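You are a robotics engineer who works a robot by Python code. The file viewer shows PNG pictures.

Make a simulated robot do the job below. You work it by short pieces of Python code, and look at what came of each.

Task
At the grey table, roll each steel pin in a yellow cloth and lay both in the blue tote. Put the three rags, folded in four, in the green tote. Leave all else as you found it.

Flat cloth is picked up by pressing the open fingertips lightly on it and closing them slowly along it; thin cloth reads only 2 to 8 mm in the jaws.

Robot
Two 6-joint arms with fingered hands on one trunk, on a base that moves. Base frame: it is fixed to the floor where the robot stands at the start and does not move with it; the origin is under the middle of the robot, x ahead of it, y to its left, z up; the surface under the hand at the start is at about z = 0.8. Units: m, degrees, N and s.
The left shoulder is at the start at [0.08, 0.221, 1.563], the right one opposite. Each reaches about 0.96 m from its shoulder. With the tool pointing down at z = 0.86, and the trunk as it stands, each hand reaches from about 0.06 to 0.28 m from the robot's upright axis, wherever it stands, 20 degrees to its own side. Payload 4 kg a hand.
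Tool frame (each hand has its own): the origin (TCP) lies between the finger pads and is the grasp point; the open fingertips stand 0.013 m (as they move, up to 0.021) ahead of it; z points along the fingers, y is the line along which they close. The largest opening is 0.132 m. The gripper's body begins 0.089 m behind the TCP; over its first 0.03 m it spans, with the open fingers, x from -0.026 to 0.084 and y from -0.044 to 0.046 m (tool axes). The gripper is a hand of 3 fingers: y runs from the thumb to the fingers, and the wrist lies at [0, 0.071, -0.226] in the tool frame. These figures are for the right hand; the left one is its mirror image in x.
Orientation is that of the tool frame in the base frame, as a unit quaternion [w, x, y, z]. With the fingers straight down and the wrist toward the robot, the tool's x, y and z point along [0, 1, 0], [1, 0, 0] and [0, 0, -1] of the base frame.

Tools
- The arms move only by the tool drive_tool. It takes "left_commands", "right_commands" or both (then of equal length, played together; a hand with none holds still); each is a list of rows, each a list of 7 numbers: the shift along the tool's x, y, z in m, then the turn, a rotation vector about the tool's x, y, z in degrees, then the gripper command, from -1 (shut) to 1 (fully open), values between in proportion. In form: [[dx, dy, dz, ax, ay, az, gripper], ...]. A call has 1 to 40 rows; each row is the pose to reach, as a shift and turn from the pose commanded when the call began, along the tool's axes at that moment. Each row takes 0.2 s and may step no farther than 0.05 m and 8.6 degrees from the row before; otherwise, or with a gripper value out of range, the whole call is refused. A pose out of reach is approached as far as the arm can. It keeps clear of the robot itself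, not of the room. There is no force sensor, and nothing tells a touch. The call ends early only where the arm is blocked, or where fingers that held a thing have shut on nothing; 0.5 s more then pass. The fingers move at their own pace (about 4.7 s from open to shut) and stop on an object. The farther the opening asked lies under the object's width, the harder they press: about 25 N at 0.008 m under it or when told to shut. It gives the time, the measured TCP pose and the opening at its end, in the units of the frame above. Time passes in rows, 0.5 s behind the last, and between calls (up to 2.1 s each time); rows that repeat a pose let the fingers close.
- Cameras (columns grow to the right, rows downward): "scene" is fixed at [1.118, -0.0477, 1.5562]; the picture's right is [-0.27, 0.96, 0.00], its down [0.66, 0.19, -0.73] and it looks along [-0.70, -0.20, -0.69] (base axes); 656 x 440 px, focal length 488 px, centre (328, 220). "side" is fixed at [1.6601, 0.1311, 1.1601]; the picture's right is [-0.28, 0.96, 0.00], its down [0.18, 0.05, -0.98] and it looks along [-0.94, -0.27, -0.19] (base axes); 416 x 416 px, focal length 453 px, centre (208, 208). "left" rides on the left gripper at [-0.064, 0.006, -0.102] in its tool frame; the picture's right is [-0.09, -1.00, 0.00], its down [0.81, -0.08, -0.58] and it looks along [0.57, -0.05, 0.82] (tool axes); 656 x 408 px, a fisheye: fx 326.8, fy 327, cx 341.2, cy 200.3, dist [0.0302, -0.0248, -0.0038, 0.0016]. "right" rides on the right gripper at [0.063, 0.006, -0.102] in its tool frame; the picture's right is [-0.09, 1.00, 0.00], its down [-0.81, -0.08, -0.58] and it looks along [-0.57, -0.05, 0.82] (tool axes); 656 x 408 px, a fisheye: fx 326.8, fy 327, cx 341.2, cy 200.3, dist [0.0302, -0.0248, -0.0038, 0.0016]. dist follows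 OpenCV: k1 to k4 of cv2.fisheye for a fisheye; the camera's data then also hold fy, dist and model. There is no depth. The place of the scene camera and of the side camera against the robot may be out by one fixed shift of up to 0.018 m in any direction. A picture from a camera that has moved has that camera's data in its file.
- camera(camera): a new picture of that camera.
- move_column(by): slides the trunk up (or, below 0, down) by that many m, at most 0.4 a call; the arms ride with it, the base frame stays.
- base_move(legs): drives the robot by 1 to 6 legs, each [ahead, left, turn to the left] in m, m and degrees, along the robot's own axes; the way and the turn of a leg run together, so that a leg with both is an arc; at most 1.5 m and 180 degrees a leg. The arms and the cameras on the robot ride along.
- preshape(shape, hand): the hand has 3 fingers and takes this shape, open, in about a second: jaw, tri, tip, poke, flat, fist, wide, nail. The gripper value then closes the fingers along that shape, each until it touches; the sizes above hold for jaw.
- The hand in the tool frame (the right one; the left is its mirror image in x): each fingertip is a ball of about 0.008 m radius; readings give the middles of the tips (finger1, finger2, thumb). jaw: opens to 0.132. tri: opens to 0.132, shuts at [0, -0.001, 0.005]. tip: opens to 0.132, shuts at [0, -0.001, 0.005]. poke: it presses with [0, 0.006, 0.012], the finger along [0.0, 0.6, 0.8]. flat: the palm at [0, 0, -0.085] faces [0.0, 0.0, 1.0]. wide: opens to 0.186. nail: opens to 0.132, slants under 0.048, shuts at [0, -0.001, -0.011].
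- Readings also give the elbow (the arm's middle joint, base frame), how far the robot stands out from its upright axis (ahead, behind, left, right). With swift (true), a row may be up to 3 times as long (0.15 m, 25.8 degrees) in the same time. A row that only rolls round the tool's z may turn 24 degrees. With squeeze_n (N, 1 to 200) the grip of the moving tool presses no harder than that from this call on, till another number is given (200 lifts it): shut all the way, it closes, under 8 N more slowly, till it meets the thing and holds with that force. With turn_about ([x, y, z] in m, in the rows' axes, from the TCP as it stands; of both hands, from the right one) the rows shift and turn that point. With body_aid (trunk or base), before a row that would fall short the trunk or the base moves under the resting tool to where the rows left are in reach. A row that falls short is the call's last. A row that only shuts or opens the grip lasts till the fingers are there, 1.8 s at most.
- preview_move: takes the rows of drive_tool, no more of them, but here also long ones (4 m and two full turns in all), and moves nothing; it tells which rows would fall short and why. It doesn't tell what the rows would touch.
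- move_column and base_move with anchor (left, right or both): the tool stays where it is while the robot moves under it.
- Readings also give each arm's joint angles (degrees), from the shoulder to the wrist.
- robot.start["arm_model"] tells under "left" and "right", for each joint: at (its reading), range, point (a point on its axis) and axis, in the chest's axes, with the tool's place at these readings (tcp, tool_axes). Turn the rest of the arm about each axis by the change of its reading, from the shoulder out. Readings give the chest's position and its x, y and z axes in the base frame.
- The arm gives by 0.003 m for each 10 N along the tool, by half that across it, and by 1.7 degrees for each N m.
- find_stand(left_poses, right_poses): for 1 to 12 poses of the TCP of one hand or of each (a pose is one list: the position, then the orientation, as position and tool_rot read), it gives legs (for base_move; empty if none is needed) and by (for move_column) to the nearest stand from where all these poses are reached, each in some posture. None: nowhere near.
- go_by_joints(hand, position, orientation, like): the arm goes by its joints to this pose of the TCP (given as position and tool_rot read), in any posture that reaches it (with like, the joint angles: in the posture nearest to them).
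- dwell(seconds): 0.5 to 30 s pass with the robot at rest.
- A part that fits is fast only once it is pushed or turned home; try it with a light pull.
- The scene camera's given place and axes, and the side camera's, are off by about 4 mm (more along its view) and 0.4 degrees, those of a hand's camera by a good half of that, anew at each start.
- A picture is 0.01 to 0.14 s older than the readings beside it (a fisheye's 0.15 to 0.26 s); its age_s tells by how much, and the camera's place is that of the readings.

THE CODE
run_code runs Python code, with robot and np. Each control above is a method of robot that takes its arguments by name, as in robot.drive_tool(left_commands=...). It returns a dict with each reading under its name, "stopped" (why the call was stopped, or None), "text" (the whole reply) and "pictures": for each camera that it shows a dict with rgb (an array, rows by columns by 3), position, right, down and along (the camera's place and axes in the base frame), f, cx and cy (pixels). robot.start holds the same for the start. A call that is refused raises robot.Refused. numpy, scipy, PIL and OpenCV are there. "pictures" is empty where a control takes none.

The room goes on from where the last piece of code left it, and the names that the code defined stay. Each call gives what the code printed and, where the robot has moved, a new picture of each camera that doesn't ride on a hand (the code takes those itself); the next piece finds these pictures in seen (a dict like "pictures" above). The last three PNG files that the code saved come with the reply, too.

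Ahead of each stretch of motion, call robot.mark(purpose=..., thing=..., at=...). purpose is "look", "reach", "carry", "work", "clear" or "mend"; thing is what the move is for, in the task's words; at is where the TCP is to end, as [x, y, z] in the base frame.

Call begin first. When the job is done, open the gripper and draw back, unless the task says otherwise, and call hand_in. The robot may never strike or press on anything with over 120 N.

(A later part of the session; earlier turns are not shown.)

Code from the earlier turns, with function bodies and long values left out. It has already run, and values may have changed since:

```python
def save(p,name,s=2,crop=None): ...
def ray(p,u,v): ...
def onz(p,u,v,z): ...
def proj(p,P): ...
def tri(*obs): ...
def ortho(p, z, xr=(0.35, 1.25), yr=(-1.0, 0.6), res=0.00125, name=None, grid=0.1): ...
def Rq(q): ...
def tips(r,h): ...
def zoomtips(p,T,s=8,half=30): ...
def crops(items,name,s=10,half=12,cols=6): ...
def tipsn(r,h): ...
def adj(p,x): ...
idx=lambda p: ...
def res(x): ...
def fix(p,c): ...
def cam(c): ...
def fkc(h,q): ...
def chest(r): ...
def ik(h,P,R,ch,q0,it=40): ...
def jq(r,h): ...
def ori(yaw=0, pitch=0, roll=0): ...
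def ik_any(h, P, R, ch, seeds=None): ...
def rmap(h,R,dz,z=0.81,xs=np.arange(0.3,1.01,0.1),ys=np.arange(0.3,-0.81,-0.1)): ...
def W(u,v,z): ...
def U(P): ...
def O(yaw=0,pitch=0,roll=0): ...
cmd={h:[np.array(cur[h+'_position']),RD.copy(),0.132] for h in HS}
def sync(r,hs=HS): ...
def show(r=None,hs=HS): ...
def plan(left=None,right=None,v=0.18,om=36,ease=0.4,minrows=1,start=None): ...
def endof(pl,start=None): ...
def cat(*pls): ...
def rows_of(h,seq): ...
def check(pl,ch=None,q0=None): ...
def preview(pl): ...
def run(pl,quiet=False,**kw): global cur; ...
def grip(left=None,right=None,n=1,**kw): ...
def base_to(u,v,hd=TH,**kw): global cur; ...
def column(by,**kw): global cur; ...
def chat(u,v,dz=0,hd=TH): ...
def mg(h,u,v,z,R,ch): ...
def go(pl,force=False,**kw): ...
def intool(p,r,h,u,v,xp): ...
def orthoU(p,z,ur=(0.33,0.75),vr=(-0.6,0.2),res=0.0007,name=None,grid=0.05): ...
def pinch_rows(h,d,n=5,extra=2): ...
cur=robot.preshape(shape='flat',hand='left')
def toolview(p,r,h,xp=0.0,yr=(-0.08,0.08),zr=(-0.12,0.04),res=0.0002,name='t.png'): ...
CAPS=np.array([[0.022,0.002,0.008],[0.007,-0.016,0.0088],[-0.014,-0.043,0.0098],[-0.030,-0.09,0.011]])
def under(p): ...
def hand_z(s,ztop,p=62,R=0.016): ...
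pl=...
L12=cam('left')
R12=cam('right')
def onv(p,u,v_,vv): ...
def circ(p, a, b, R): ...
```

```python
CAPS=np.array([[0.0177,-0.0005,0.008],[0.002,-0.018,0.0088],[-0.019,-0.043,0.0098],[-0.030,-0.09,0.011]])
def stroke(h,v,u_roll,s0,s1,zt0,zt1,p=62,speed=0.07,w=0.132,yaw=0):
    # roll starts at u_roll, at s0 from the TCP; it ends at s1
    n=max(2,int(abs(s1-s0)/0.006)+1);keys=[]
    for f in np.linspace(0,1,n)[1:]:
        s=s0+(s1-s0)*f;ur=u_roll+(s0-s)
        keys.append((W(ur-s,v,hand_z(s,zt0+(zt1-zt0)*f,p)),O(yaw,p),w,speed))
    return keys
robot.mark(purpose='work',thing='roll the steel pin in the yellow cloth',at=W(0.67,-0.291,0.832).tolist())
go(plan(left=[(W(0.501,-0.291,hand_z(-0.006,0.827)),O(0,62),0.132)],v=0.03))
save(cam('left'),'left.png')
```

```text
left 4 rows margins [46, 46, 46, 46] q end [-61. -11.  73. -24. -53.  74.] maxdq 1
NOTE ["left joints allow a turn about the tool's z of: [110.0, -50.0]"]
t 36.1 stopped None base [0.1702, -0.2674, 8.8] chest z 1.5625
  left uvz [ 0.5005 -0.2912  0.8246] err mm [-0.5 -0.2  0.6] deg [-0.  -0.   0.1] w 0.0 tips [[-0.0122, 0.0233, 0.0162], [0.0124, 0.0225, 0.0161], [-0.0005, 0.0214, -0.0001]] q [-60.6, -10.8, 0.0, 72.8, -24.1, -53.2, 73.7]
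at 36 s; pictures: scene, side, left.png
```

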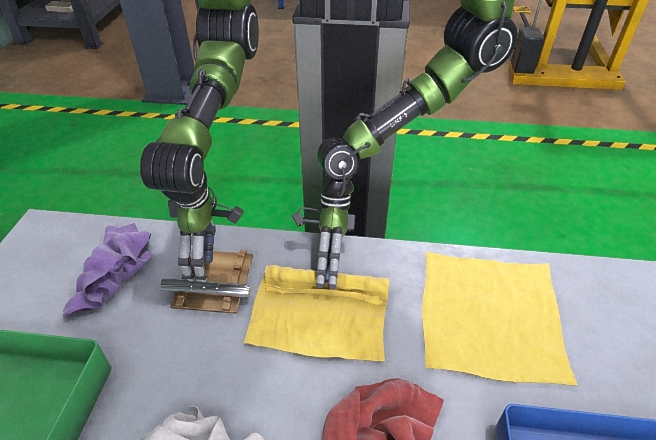

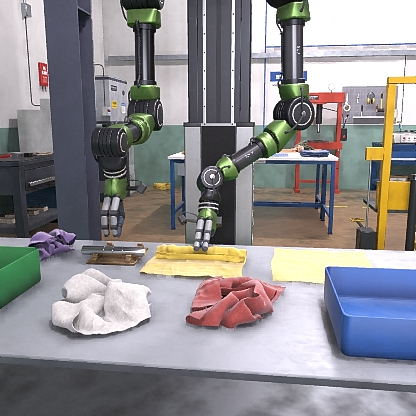

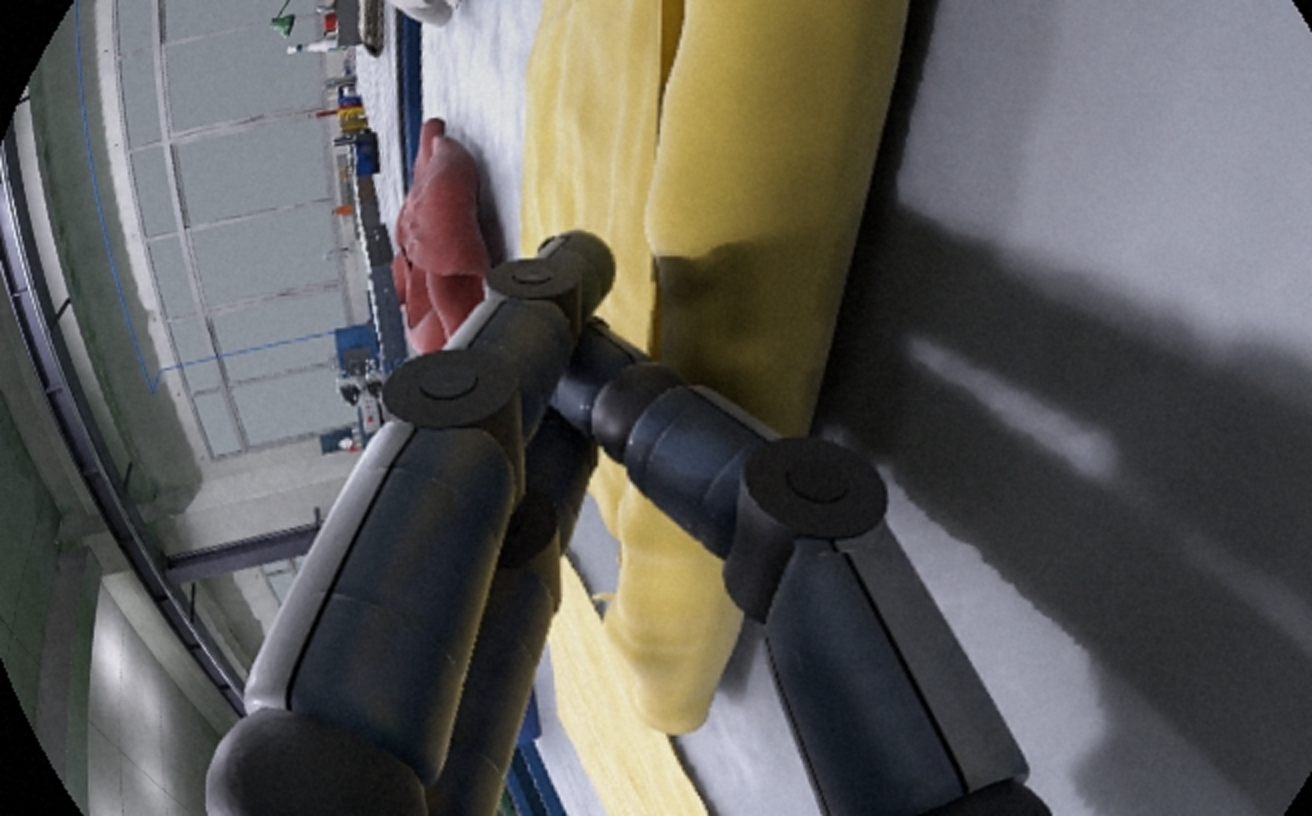

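```python
go(plan(left=stroke('left',-0.291,0.495,-0.006,-0.046,0.8245,0.8265),ease=0.3))
L13=cam('left');save(L13,'left.png');save(cam('scene'),'sc.png',6,(235,235,415,385))
```

```text
left 8 rows margins [47, 49, 51, 53, 55, 57, 59, 59] q end [-47.  -4.  69. -21. -51.  58.] maxdq 3
NOTE ["left joints allow a turn about the tool's z of: [100.0, -60.0]"]
t 38.4 stopped None base [0.1702, -0.2674, 8.8] chest z 1.5626
  left uvz [ 0.5809 -0.2913  0.8334] err mm [-0.1 -0.3  0.5] deg [0. 0. 0.] w 0.0 tips [[-0.0124, 0.0266, 0.0163], [0.0116, 0.0252, 0.0156], [-0.0005, 0.0238, -0.0013]] q [-47.0, -4.6, 0.0, 68.7, -20.8, -50.5, 58.4]
at 38 s; pictures: scene, side, left.png, sc.png
```

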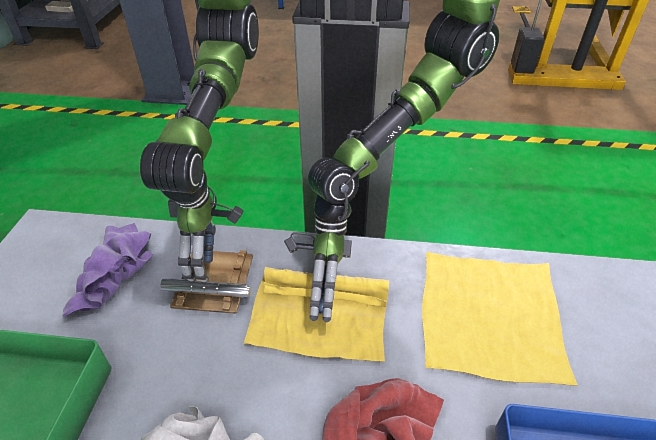

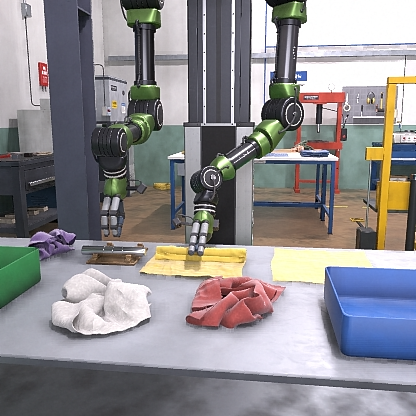

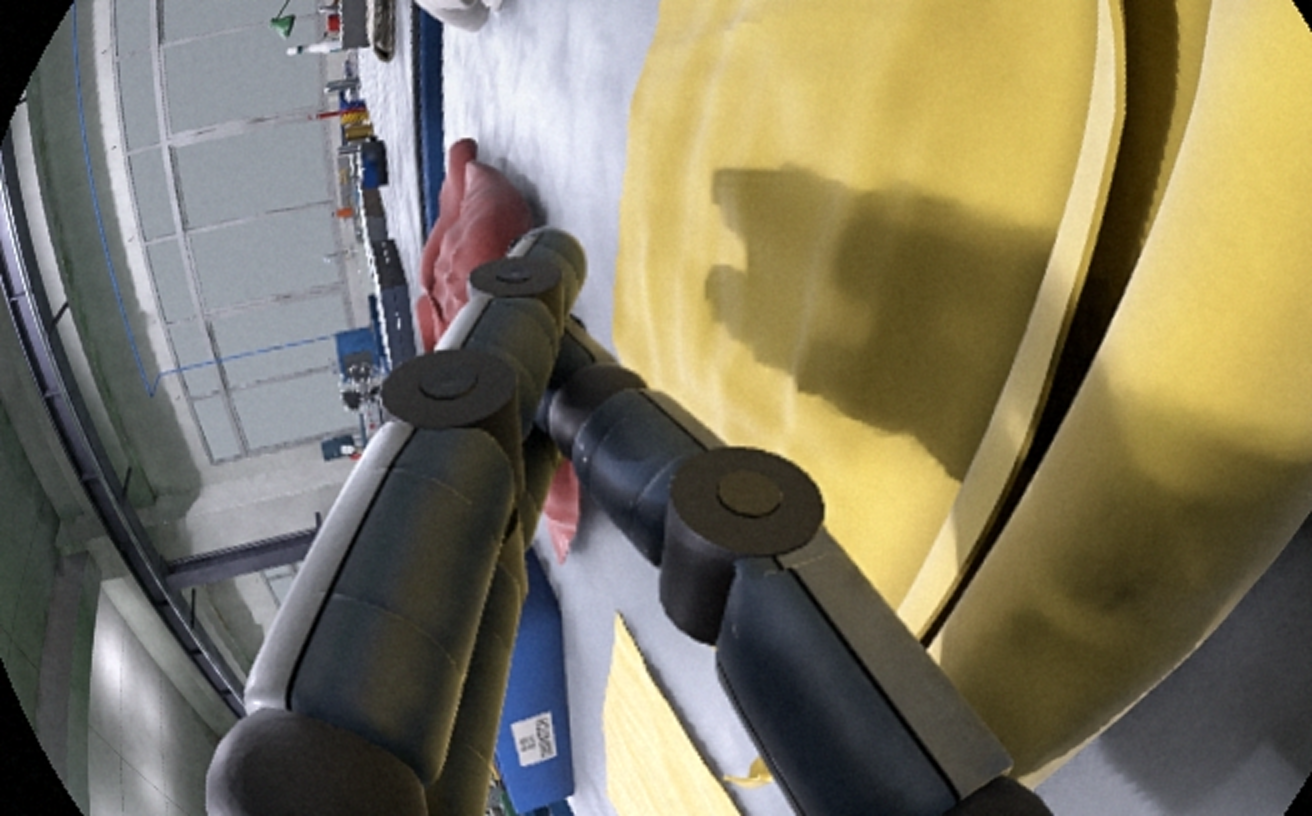

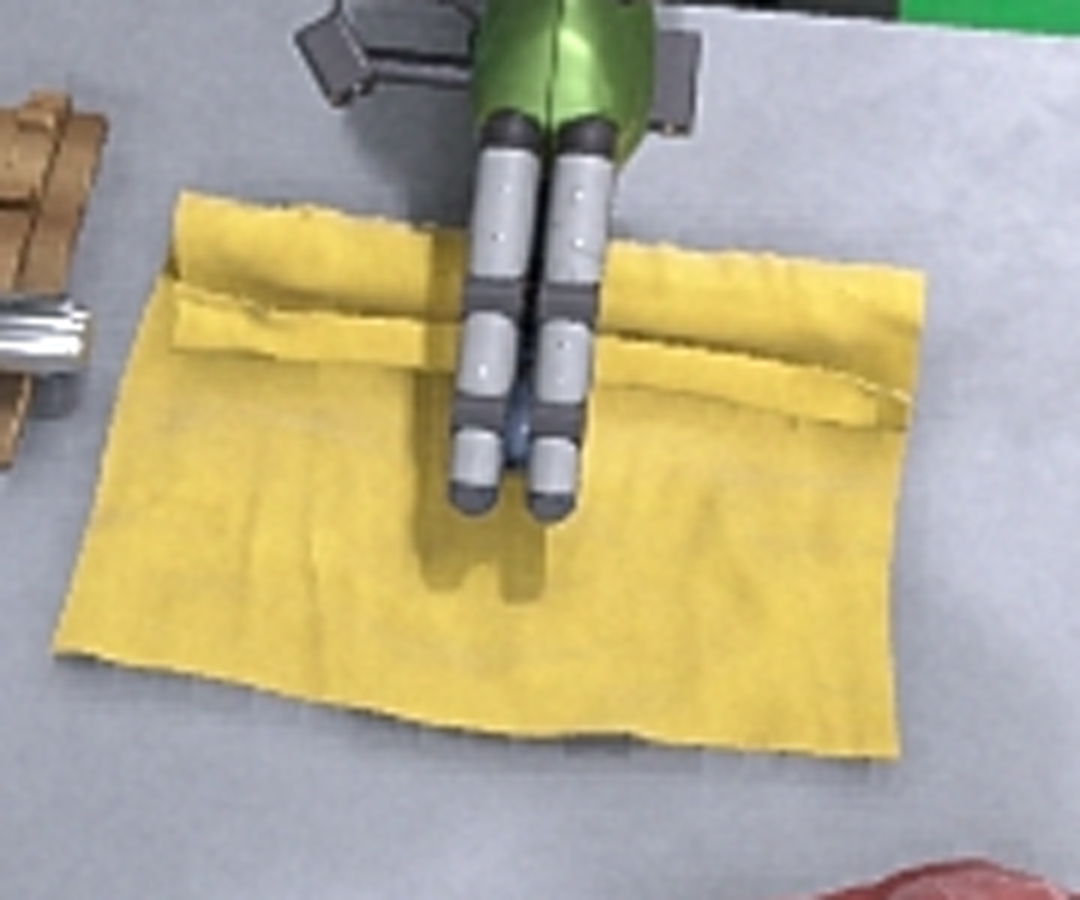

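```python
robot.mark(purpose='mend',thing='roll the steel pin in the yellow cloth',at=W(0.475,-0.291,0.85).tolist())
pl=plan(left=[(W(0.581,-0.288,0.86),O(0,60),0.132,0.08),(W(0.585,-0.17,0.895),O(0,40),0.132),(W(0.59,-0.07,0.91),O(0,25),0.132),(W(0.59,-0.06,0.91),O(0,24),0.132)],
        right=[(W(0.538,-0.515,0.88),O(2,15),0.0),(W(0.505,-0.43,0.88),O(1,14),0.0),(W(0.474,-0.305,0.865),O(0,11),0.0),(W(0.472,-0.291,0.851),O(0,10),0.0)],v=0.15)
go(pl)
R14=cam('right');save(R14,'right.png');save(cam('scene'),'sc.png',6,(235,235,415,385))
```

```text
left 13 rows margins [59, 59, 55, 49, 43, 36, 30, 25, 20, 15, 11, 9, 9] q end [   2.   -4.   94.   -1. -106.   -2.] maxdq 9
right 13 rows margins [5, 5, 5, 4, 4, 4, 5, 5, 6, 7, 8, 10, 11] q end [ -37.   -0.   79.   18. -103.   38.] maxdq 6
NOTE ["left joints allow a turn about the tool's z of: [160.0, -170.0]", "right joints allow a turn about the tool's z of: [120.0, -220.0]"]
t 41.6 stopped None base [0.1702, -0.2674, 8.8] chest z 1.5626
  left uvz [ 0.5889 -0.0594  0.9104] err mm [-1.1  0.6  0.4] deg [-0.2  0.2 -0.2] w 0.0 tips [[-0.0112, 0.0234, 0.0161], [0.0113, 0.0223, 0.015], [0.0004, 0.0241, -0.0014]] q [2.1, -4.3, 0.0, 94.0, -0.5, -105.8, -2.4]
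  right uvz [ 0.4717 -0.2904  0.8515] err mm [-0.3  0.6  0.5] deg [ 0.  -0.1 -0.1] w 0.0 tips [[0.0113, 0.0043, 0.0052], [-0.0119, 0.0054, 0.0047], [0.0004, -0.0032, 0.0035]] q [-37.5, -0.1, 0.0, 79.4, 18.2, -103.0, 38.0]
at 42 s; pictures: scene, side, right.png, sc.png
```

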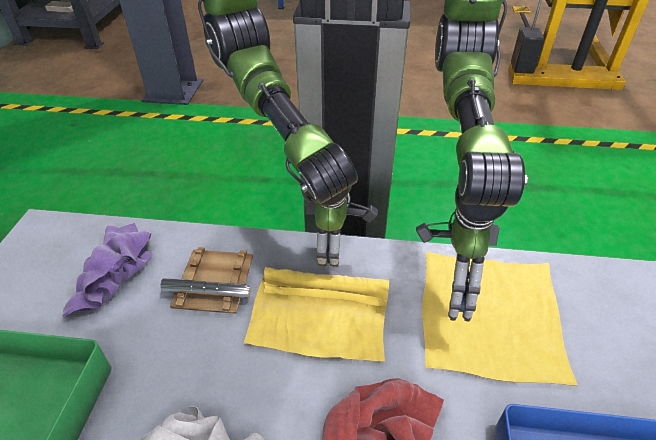

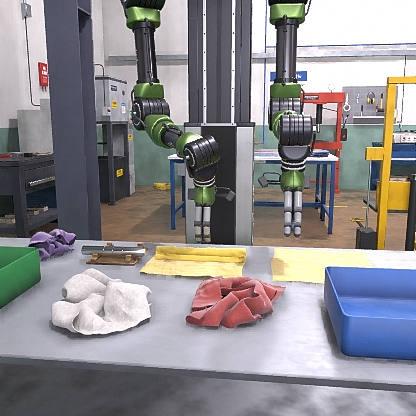

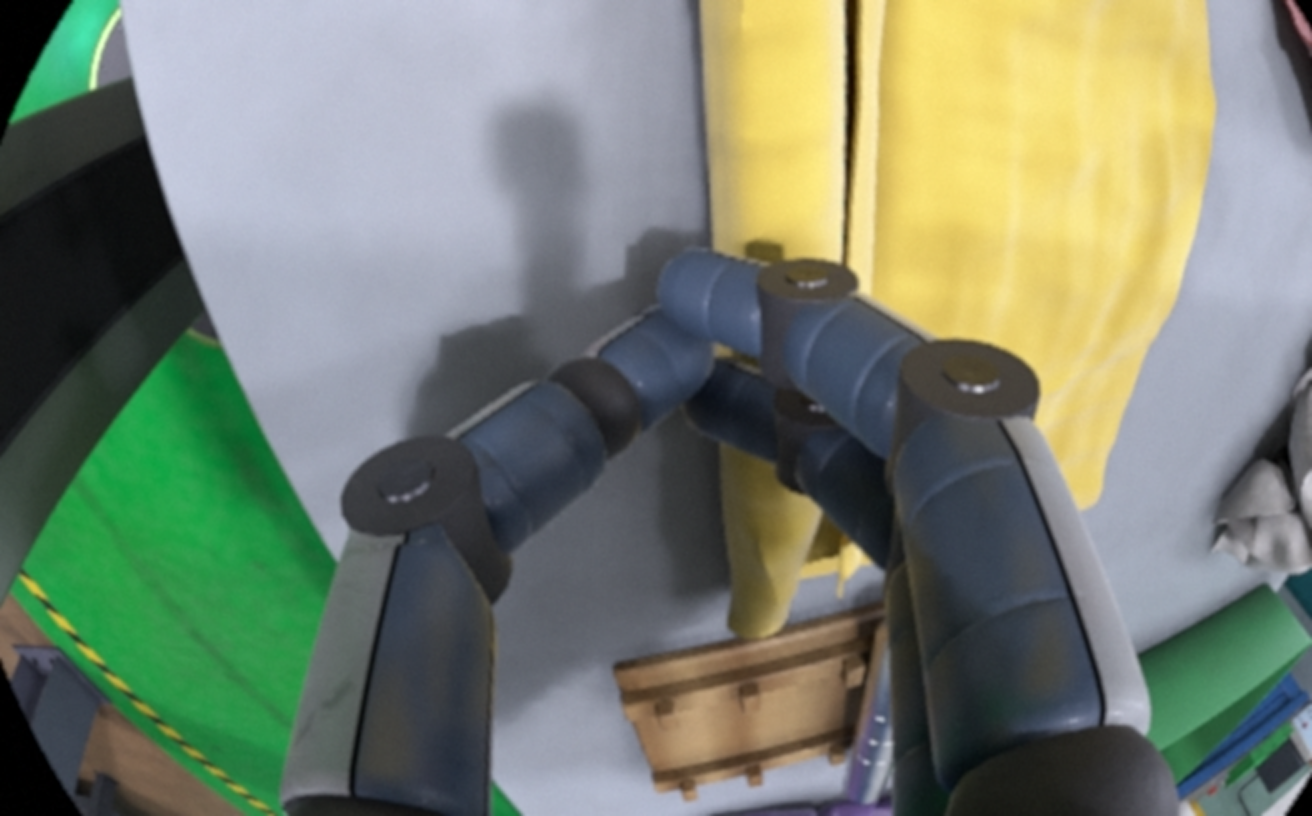

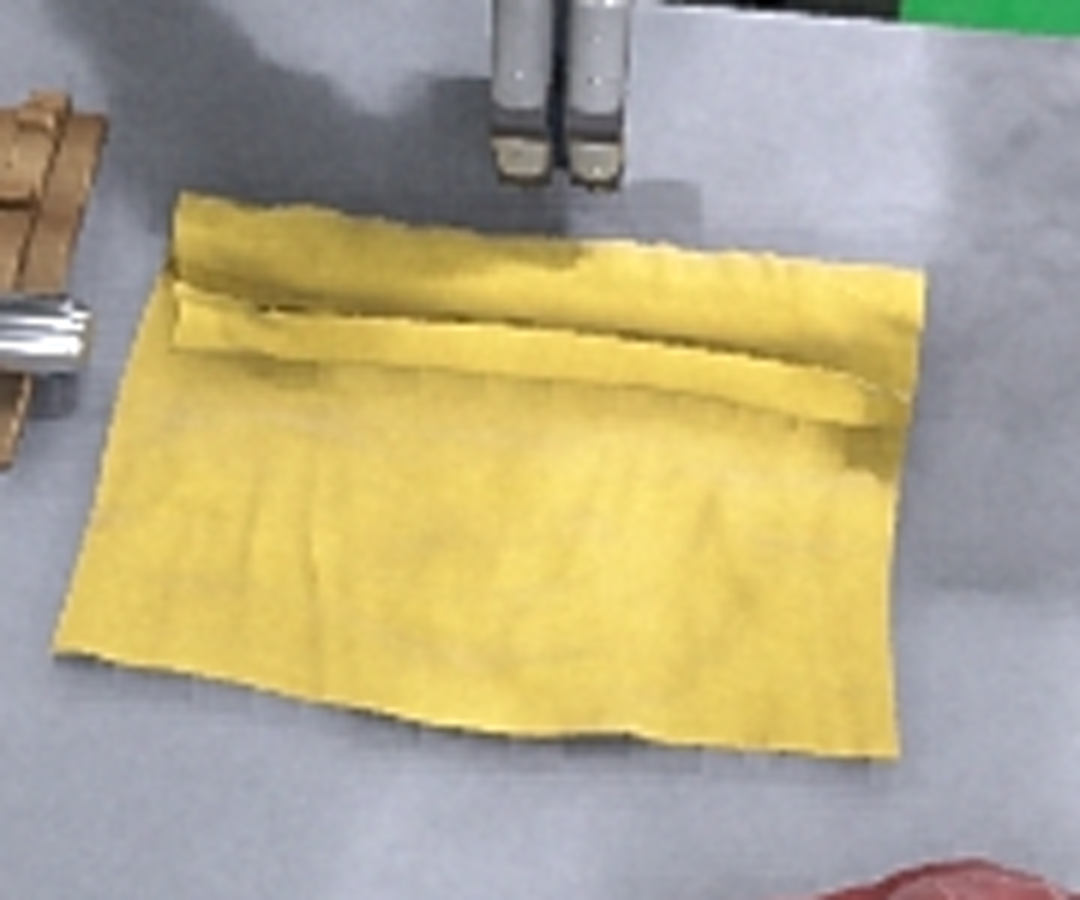

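```python
def rollpos(p,row,a,b,z=0.816):
    A=U(onz(p,a/2,row/2,z));B=U(onz(p,b/2,row/2,z));print(A.round(4),B.round(4),'centre',((A+B)/2).round(4),'width',round(B[0]-A[0],4))
rollpos(R14,20,701,846);rollpos(R14,220,712,843);rollpos(R14,500,723,822)
print(circ(R14,(356,110),(421.5,110),0.016),circ(L13,(550,175),(640,270),0.016))
SH=[np.array([[0.0055,0.005,0.008],[0.024,-0.0125,0.0088]]),np.array([[-0.0045,0.004,0.008],[-0.023,-0.012,0.0088]]),np.array([[-0.023,-0.012,0.0088],[-0.039,-0.045,0.0098]])]
def curve(p,R):
    a=np.radians(p);pts=np.vstack([np.linspace(c[0],c[1],40) for c in SH])
    u=pts[:,0]*np.cos(a)+pts[:,1]*np.sin(a);h=pts[:,0]*np.sin(a)-pts[:,1]*np.cos(a);r=pts[:,2]
    ss=np.arange(0.04,-0.06,-0.0002);hs=[]
    for s in ss:
        d=(R+r)**2-(u-s)**2;ok=d>0;hs.append((h[ok]-np.sqrt(d[ok])).min() if ok.any() else np.nan)
    hs=np.array(hs);al=np.degrees(np.arctan(np.gradient(hs,ss)))  # >0: contact behind the top
    return ss,hs,al
def tipstroke(u0,v,zc0,zc1,p=10,R=0.0125,a0=45,a1=35,n=9,speed=0.06,yaw=0):
    ss,hs,al=curve(p,R);im=np.nanargmin(hs)
    i0=im
    while i0>0 and al[i0]<a0:i0-=1
    i1=im
    while i1<len(ss)-1 and al[i1]>-a1:i1+=1
    s=ss[i0:i1+1];h=hs[i0:i1+1];l=np.r_[0,np.cumsum(np.hypot(np.diff(s),np.diff(h)))]
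    keys=[]
    for f in np.linspace(0,1,n):
        L_=f*l[-1];keys.append((W(u0+L_-np.interp(L_,l,s),v,zc0+(zc1-zc0)*f-np.interp(L_,l,h)),O(yaw,p),0.0,speed))
    return keys,l[-1]
k,l=tipstroke(0.502,-0.291,0.8145,0.816);print(l,[U(kk[0])[[0,2]].round(4).tolist() for kk in k])
```

```text
[ 0.4884 -0.2318  0.816 ] [ 0.5199 -0.2333  0.816 ] centre [ 0.5042 -0.2326  0.816 ] width 0.0315
[ 0.4872 -0.2759  0.816 ] [ 0.5186 -0.2799  0.816 ] centre [ 0.5029 -0.2779  0.816 ] width 0.0315
[ 0.4846 -0.3605  0.816 ] [ 0.5157 -0.3692  0.816 ] centre [ 0.5001 -0.3648  0.816 ] width 0.0311
[0.5054 0.8063] [0.5037 0.8066]
0.0633901640731 [[0.4812, 0.8329], [0.4957, 0.8375], [0.5113, 0.8393], [0.527, 0.8401], [0.5428, 0.8398], [0.5579, 0.8367], [0.5727, 0.833], [0.5876, 0.8293], [0.6024, 0.8256]]
at 42 s; pictures: none, as the robot has not moved
```

```python
k,l=tipstroke(0.5025,-0.291,0.8145,0.8155,a1=27,n=7);print(l,[U(kk[0])[[0,2]].round(4).tolist() for kk in k])
robot.mark(purpose='work',thing='roll the steel pin in the yellow cloth',at=k[-1][0].tolist())
go(plan(right=[(W(0.476,-0.291,0.838),O(0,10),0.0,0.05)]+k,ease=0.3))
R15=cam('right');save(R15,'right.png');save(cam('scene'),'sc.png',6,(235,235,415,385))
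```

```text
0.036113783399001766 [[0.4817, 0.8329], [0.4925, 0.8367], [0.5042, 0.8389], [0.5162, 0.8394], [0.5281, 0.8403], [0.5401, 0.8402], [0.5518, 0.8384]]
right 10 rows margins [12, 13, 14, 14, 13, 13, 13, 13, 14, 14] q end [ -31.   12.   63.   15. -100.   30.] maxdq 3
NOTE ["right joints allow a turn about the tool's z of: [130.0, -210.0]"]
t 44.3 stopped None base [0.1702, -0.2674, 8.8] chest z 1.5626
  right uvz [ 0.5515 -0.2908  0.8387] err mm [-0.3  0.2  0.3] deg [ 0.  -0.1 -0.1] w 0.0 tips [[0.0119, 0.003, 0.0047], [-0.0119, 0.0051, 0.004], [0.0004, -0.0018, 0.0028]] q [-31.0, 11.5, 0.0, 62.8, 15.2, -100.1, 30.3]
at 44 s; pictures: scene, side, right.png, sc.png
```

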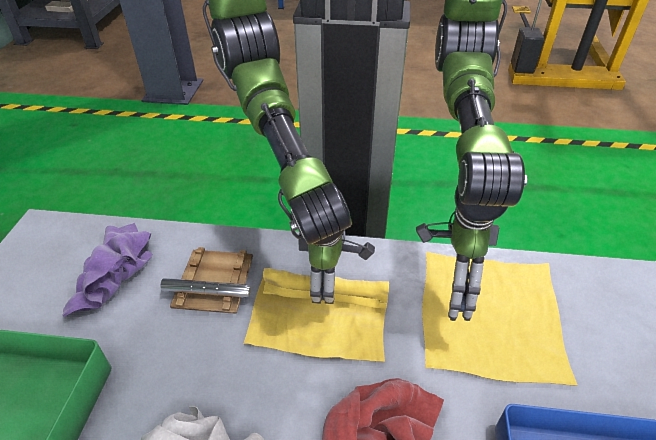

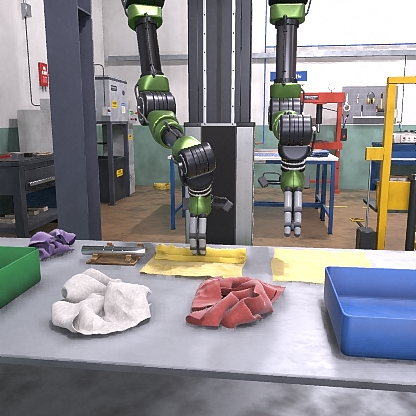

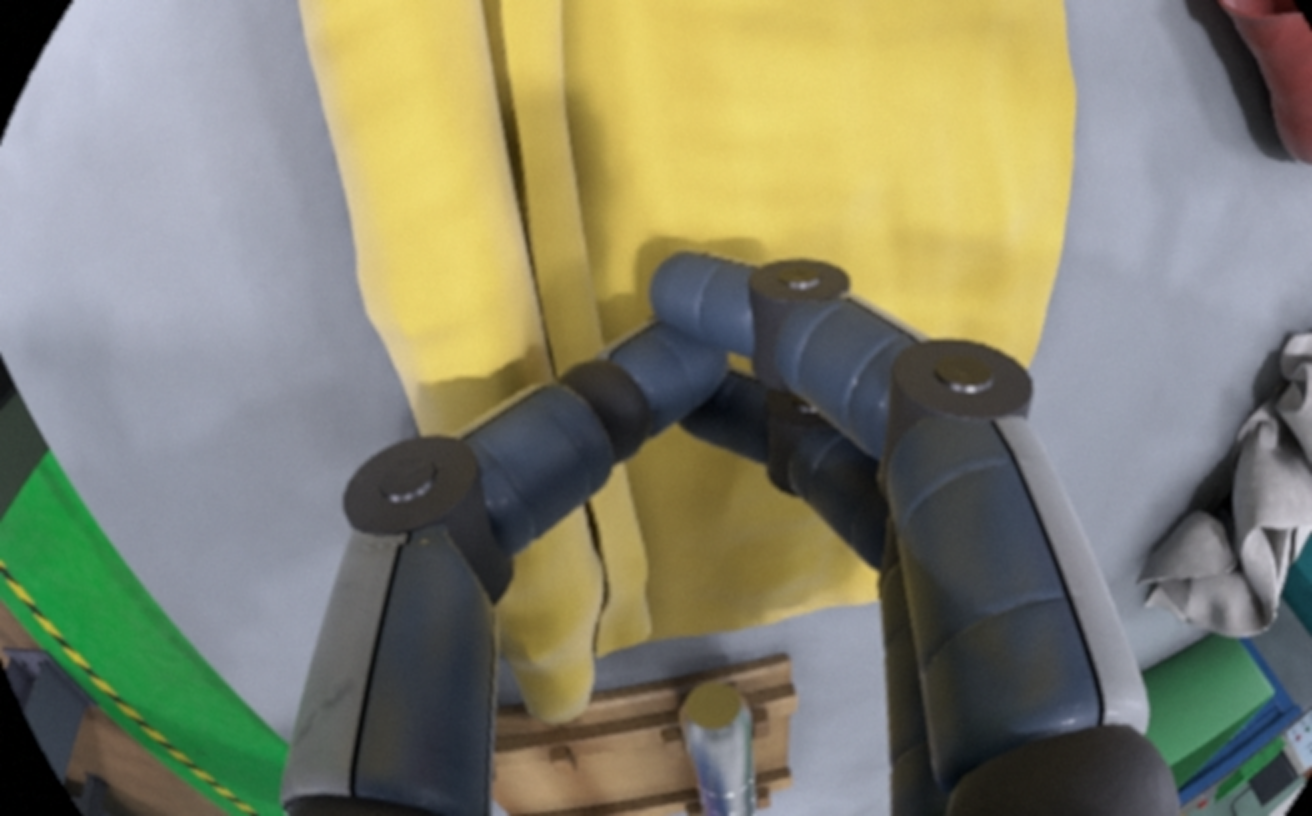

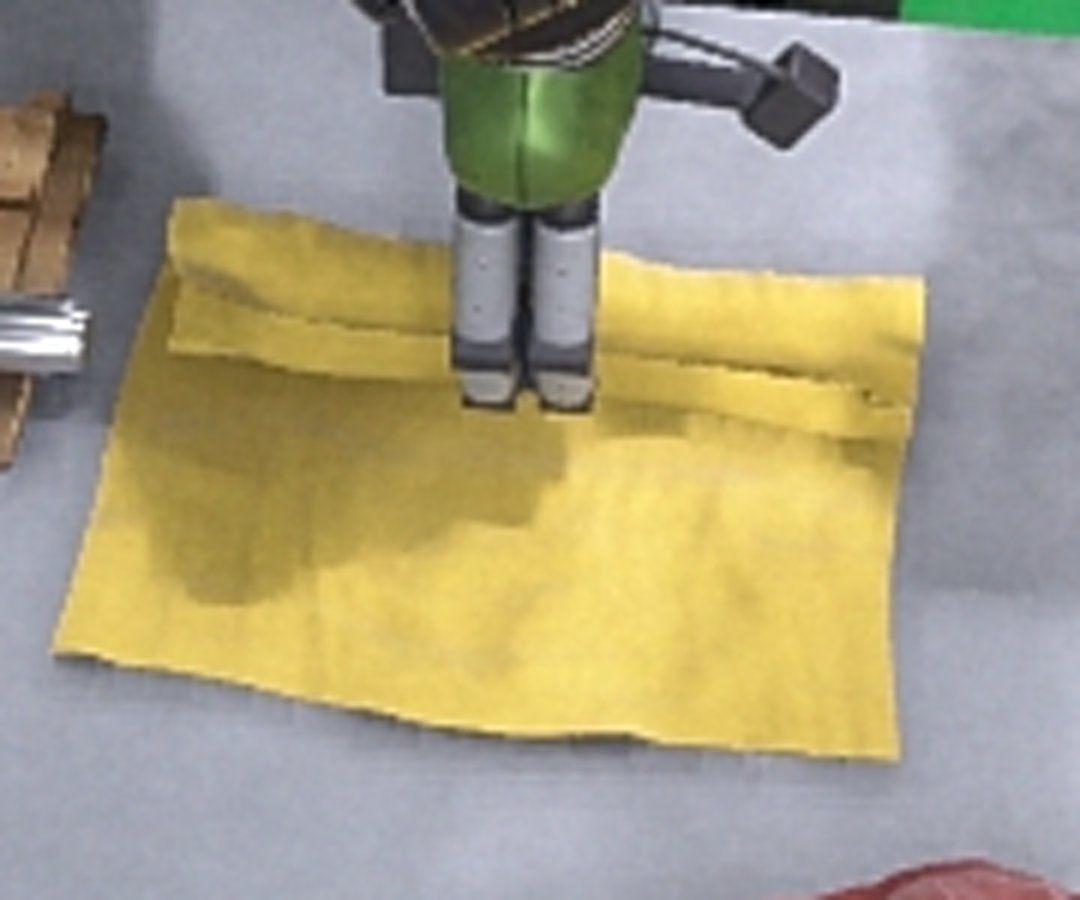

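```python
rollpos(R15,20,303,487);rollpos(R15,220,348,526);rollpos(R15,620,499,603)
k,l=tipstroke(0.5065,-0.291,0.8105,0.8125,a1=27,n=7);print(l,[U(kk[0])[[0,2]].round(4).tolist() for kk in k])
robot.mark(purpose='mend',thing='roll the steel pin in the yellow cloth',at=k[-1][0].tolist())
go(plan(right=[(W(0.535,-0.291,0.853),O(0,10),0.0,0.12),(W(0.487,-0.291,0.850),O(0,10),0.0,0.12),(W(0.479,-0.291,0.835),O(0,10),0.0,0.06)]+k[:4],ease=0.3))
R16=cam('right');save(R16,'right.png');save(cam('scene'),'sc.png',6,(235,235,415,385))
```

```text
[ 0.4939 -0.2171  0.816 ] [ 0.5276 -0.2261  0.816 ] centre [ 0.5107 -0.2216  0.816 ] width 0.0337
[ 0.493  -0.2576  0.816 ] [ 0.528  -0.2654  0.816 ] centre [ 0.5105 -0.2615  0.816 ] width 0.035
[ 0.4916 -0.3817  0.816 ] [ 0.5224 -0.3898  0.816 ] centre [ 0.507  -0.3857  0.816 ] width 0.0307
0.036113783399001766 [[0.4857, 0.8289], [0.4965, 0.8329], [0.5082, 0.8352], [0.5202, 0.8359], [0.5321, 0.8369], [0.5441, 0.837], [0.5558, 0.8354]]
right 10 rows margins [13, 11, 11, 11, 13, 15, 14, 14, 14, 14] q end [ -33.    7.   68.   16. -101.   32.] maxdq 5
NOTE ["right joints allow a turn about the tool's z of: [130.0, -210.0]"]
t 46.8 stopped None base [0.1702, -0.2674, 8.8] chest z 1.5626
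  right uvz [ 0.5206 -0.2907  0.8381] err mm [0.4 0.3 2.2] deg [ 0.  -0.1 -0.1] w 0.0 tips [[0.012, 0.001, 0.0031], [-0.0112, 0.0032, 0.0032], [-0.0008, 0.0011, 0.0014]] q [-33.2, 7.1, 0.0, 68.5, 16.2, -100.7, 32.8]
at 47 s; pictures: scene, side, right.png, sc.png
```

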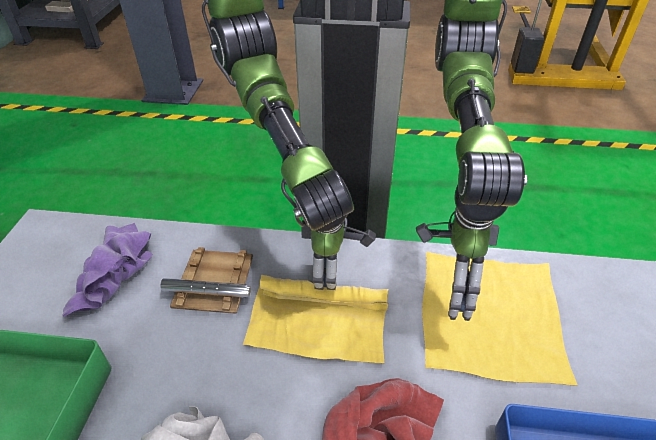

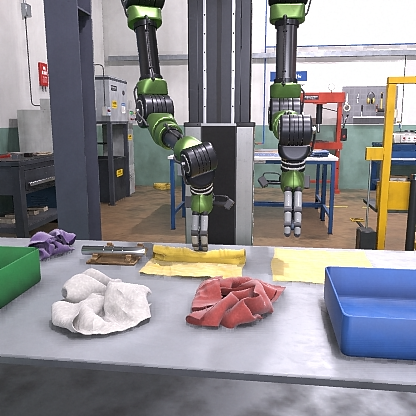

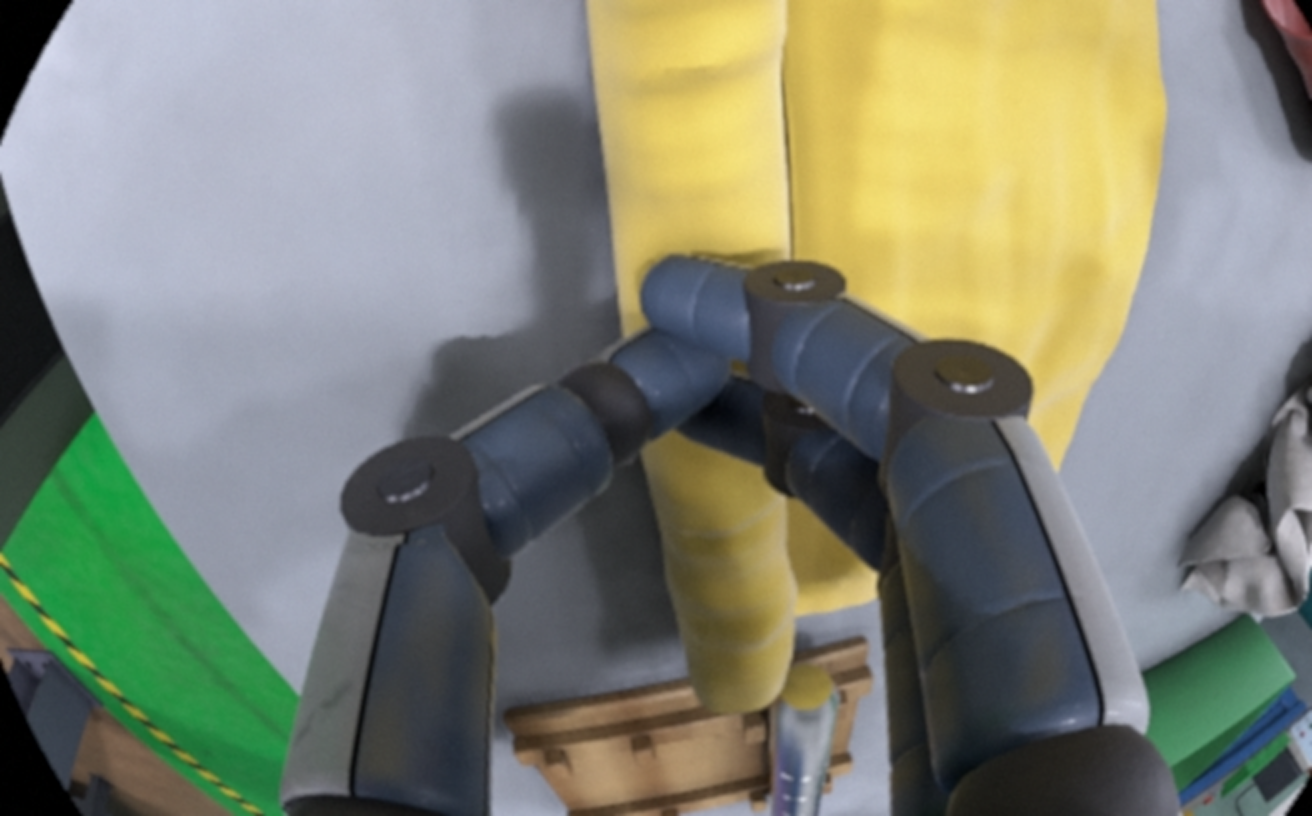

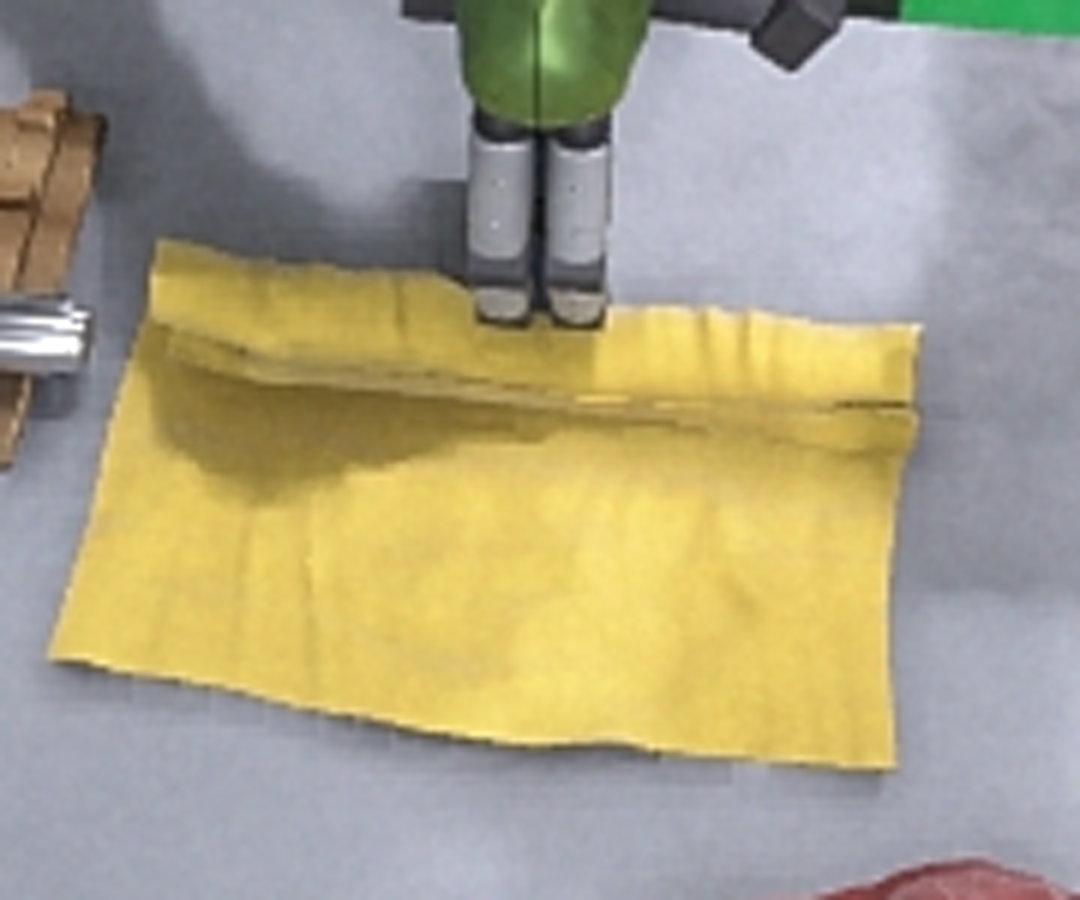

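```python
rollpos(R16,20,588,785);rollpos(R16,220,612,790);rollpos(R16,560,666,790)
SH=[np.array([[0.002,0.003,0.008],[0.0235,-0.0125,0.0088]]),np.array([[0.0005,0.002,0.008],[-0.022,-0.013,0.0088]]),np.array([[-0.022,-0.013,0.0088],[-0.039,-0.045,0.0098]])]
k,l=tipstroke(0.531,-0.291,0.8128,0.8140,R=0.0133,a0=21,a1=32,n=9);print(l,[U(kk[0])[[0,2]].round(4).tolist() for kk in k])
```

```text
[ 0.5145 -0.2292  0.816 ] [ 0.5508 -0.2326  0.816 ] centre [ 0.5326 -0.2309  0.816 ] width 0.0363
[ 0.5138 -0.2682  0.816 ] [ 0.5501 -0.2736  0.816 ] centre [ 0.532  -0.2709  0.816 ] width 0.0363
[ 0.5138 -0.3667  0.816 ] [ 0.5504 -0.3781  0.816 ] centre [ 0.5321 -0.3724  0.816 ] width 0.0366
0.0489536022705196 [[0.5208, 0.8353], [0.5329, 0.8368], [0.5451, 0.8366], [0.5569, 0.8347], [0.5687, 0.8326], [0.5805, 0.8304], [0.5923, 0.8283], [0.6041, 0.8261], [0.6158, 0.8237]]
at 47 s; pictures: none, as the robot has not moved
```

```python
robot.mark(purpose='work',thing='roll the steel pin in the yellow cloth',at=k[7][0].tolist())
go(plan(right=k[1:8],ease=0.3))
R17=cam('right');save(R17,'right.png');save(cam('scene'),'sc.png',6,(235,235,415,385))
```

```text
right 9 rows margins [14, 14, 14, 15, 16, 17, 19, 20, 21] q end [-28.  22.  45.  14. -94.  25.] maxdq 4
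NOTE ["right joints allow a turn about the tool's z of: [130.0, -200.0]"]
t 49.2 stopped None base [0.1702, -0.2674, 8.8] chest z 1.5625
  right uvz [ 0.6034 -0.2901  0.8264] err mm [-0.7  0.9  0.3] deg [ 0.  -0.1 -0.1] w 0.0 tips [[0.0123, 0.0032, 0.0052], [-0.0128, 0.0063, 0.0045], [0.0005, -0.0029, 0.0021]] q [-27.9, 22.1, 0.0, 45.2, 13.6, -93.9, 25.7]
at 49 s; pictures: scene, side, right.png, sc.png
```

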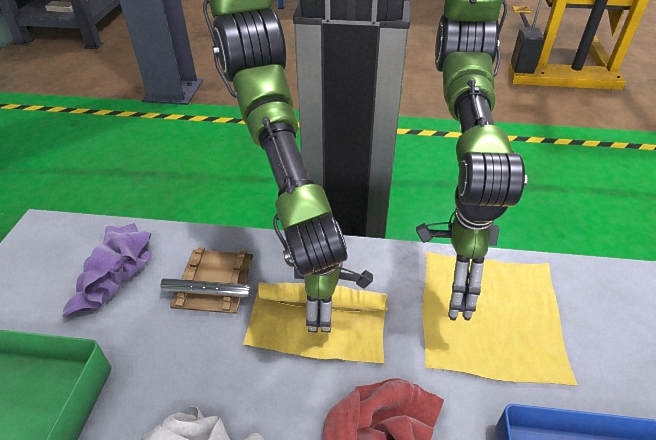

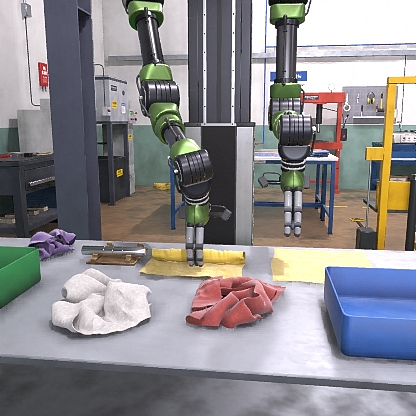

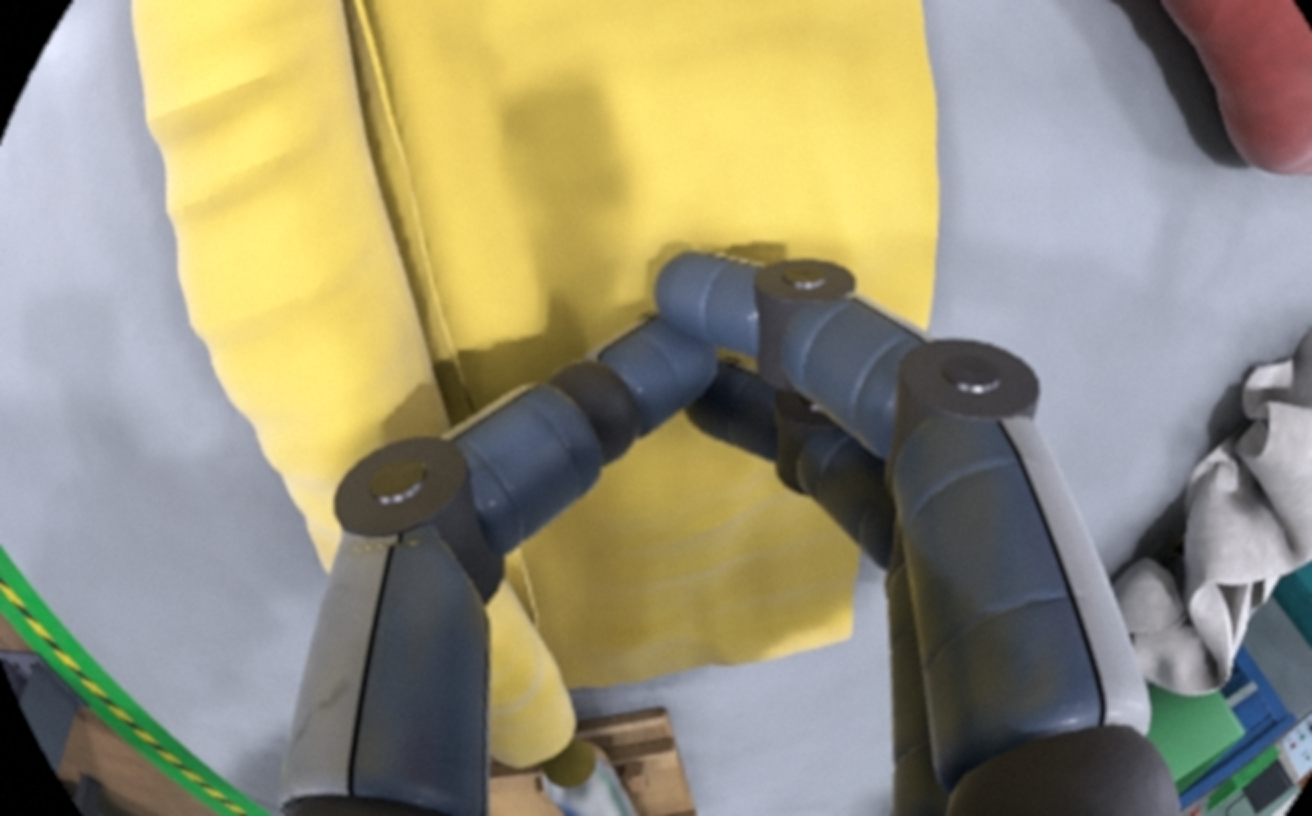

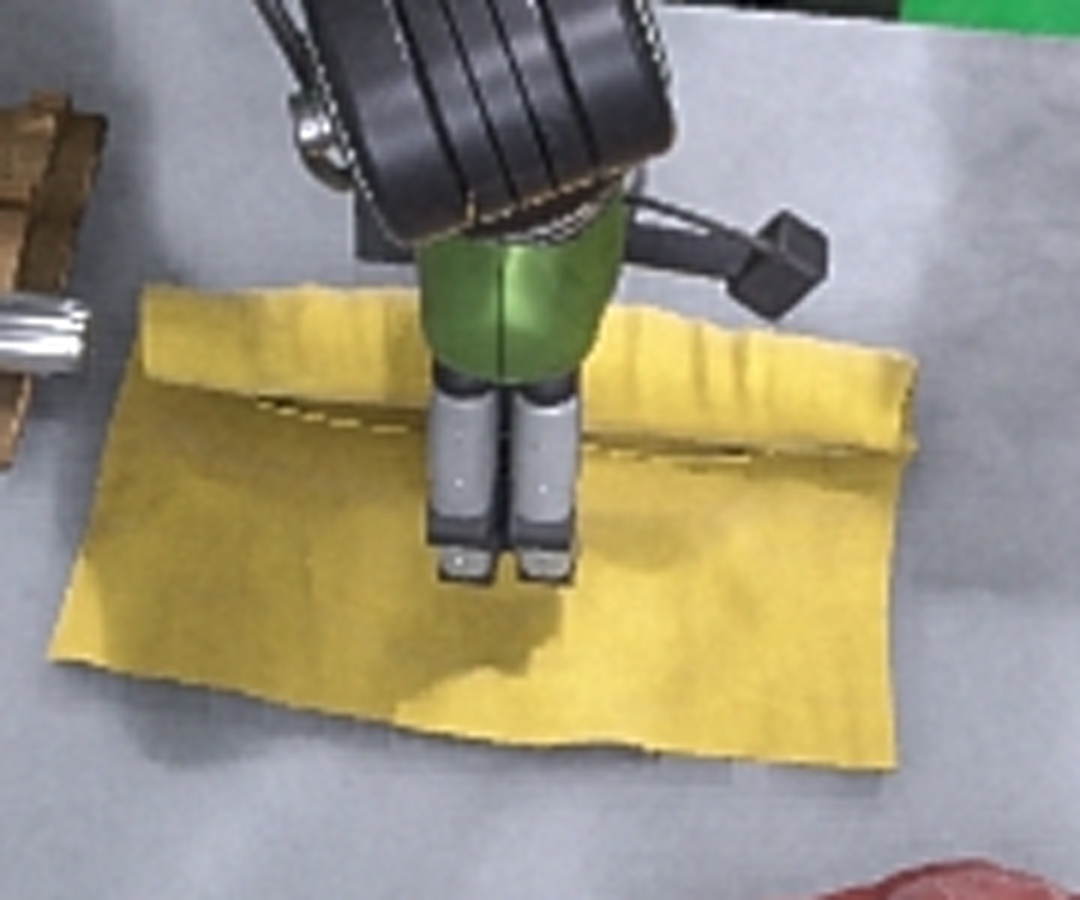

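```python
rollpos(R17,20,133,348);rollpos(R17,200,168,385);rollpos(R17,330,192,420)
robot.mark(purpose='work',thing='roll the steel pin in the yellow cloth',at=W(0.59,-0.291,0.84).tolist())
go(plan(right=[(W(0.595,-0.291,0.848),O(0,11),0.0,0.1),(W(0.55,-0.291,0.858),O(0,12),0.0),(W(0.508,-0.291,0.848),O(0,12),0.0),(W(0.497,-0.291,0.822),O(0,12),0.0,0.08)],v=0.14,ease=0.3))
R18=cam('right');save(R18,'right.png');save(cam('scene'),'sc.png',6,(235,235,415,385));save(cam('side'),'side.png',8,(130,215,260,290))
```

```text
[ 0.5165 -0.2043  0.816 ] [ 0.5581 -0.2197  0.816 ] centre [ 0.5373 -0.212   0.816 ] width 0.0416
[ 0.5141 -0.2399  0.816 ] [ 0.5572 -0.2519  0.816 ] centre [ 0.5357 -0.2459  0.816 ] width 0.0432
[ 0.508  -0.2666  0.816 ] [ 0.5566 -0.278   0.816 ] centre [ 0.5323 -0.2723  0.816 ] width 0.0486
right 8 rows margins [19, 15, 12, 12, 12, 14, 17, 18] q end [-36.   3.  70.  16. -97.  34.] maxdq 8
NOTE ["right joints allow a turn about the tool's z of: [120.0, -210.0]"]
t 51.5 stopped None base [0.1702, -0.2674, 8.8] chest z 1.5626
  right uvz [ 0.4968 -0.2906  0.8223] err mm [-0.2  0.4  0.3] deg [ 0.1  0.1 -0.1] w 0.0007 tips [[0.0127, 0.0025, 0.0034], [-0.0126, 0.0035, 0.0032], [0.0004, -0.0009, -0.0011]] q [-35.9, 3.7, 0.0, 70.0, 16.2, -96.6, 34.6]
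at 51 s; pictures: scene, side, right.png, sc.png, side.png
```

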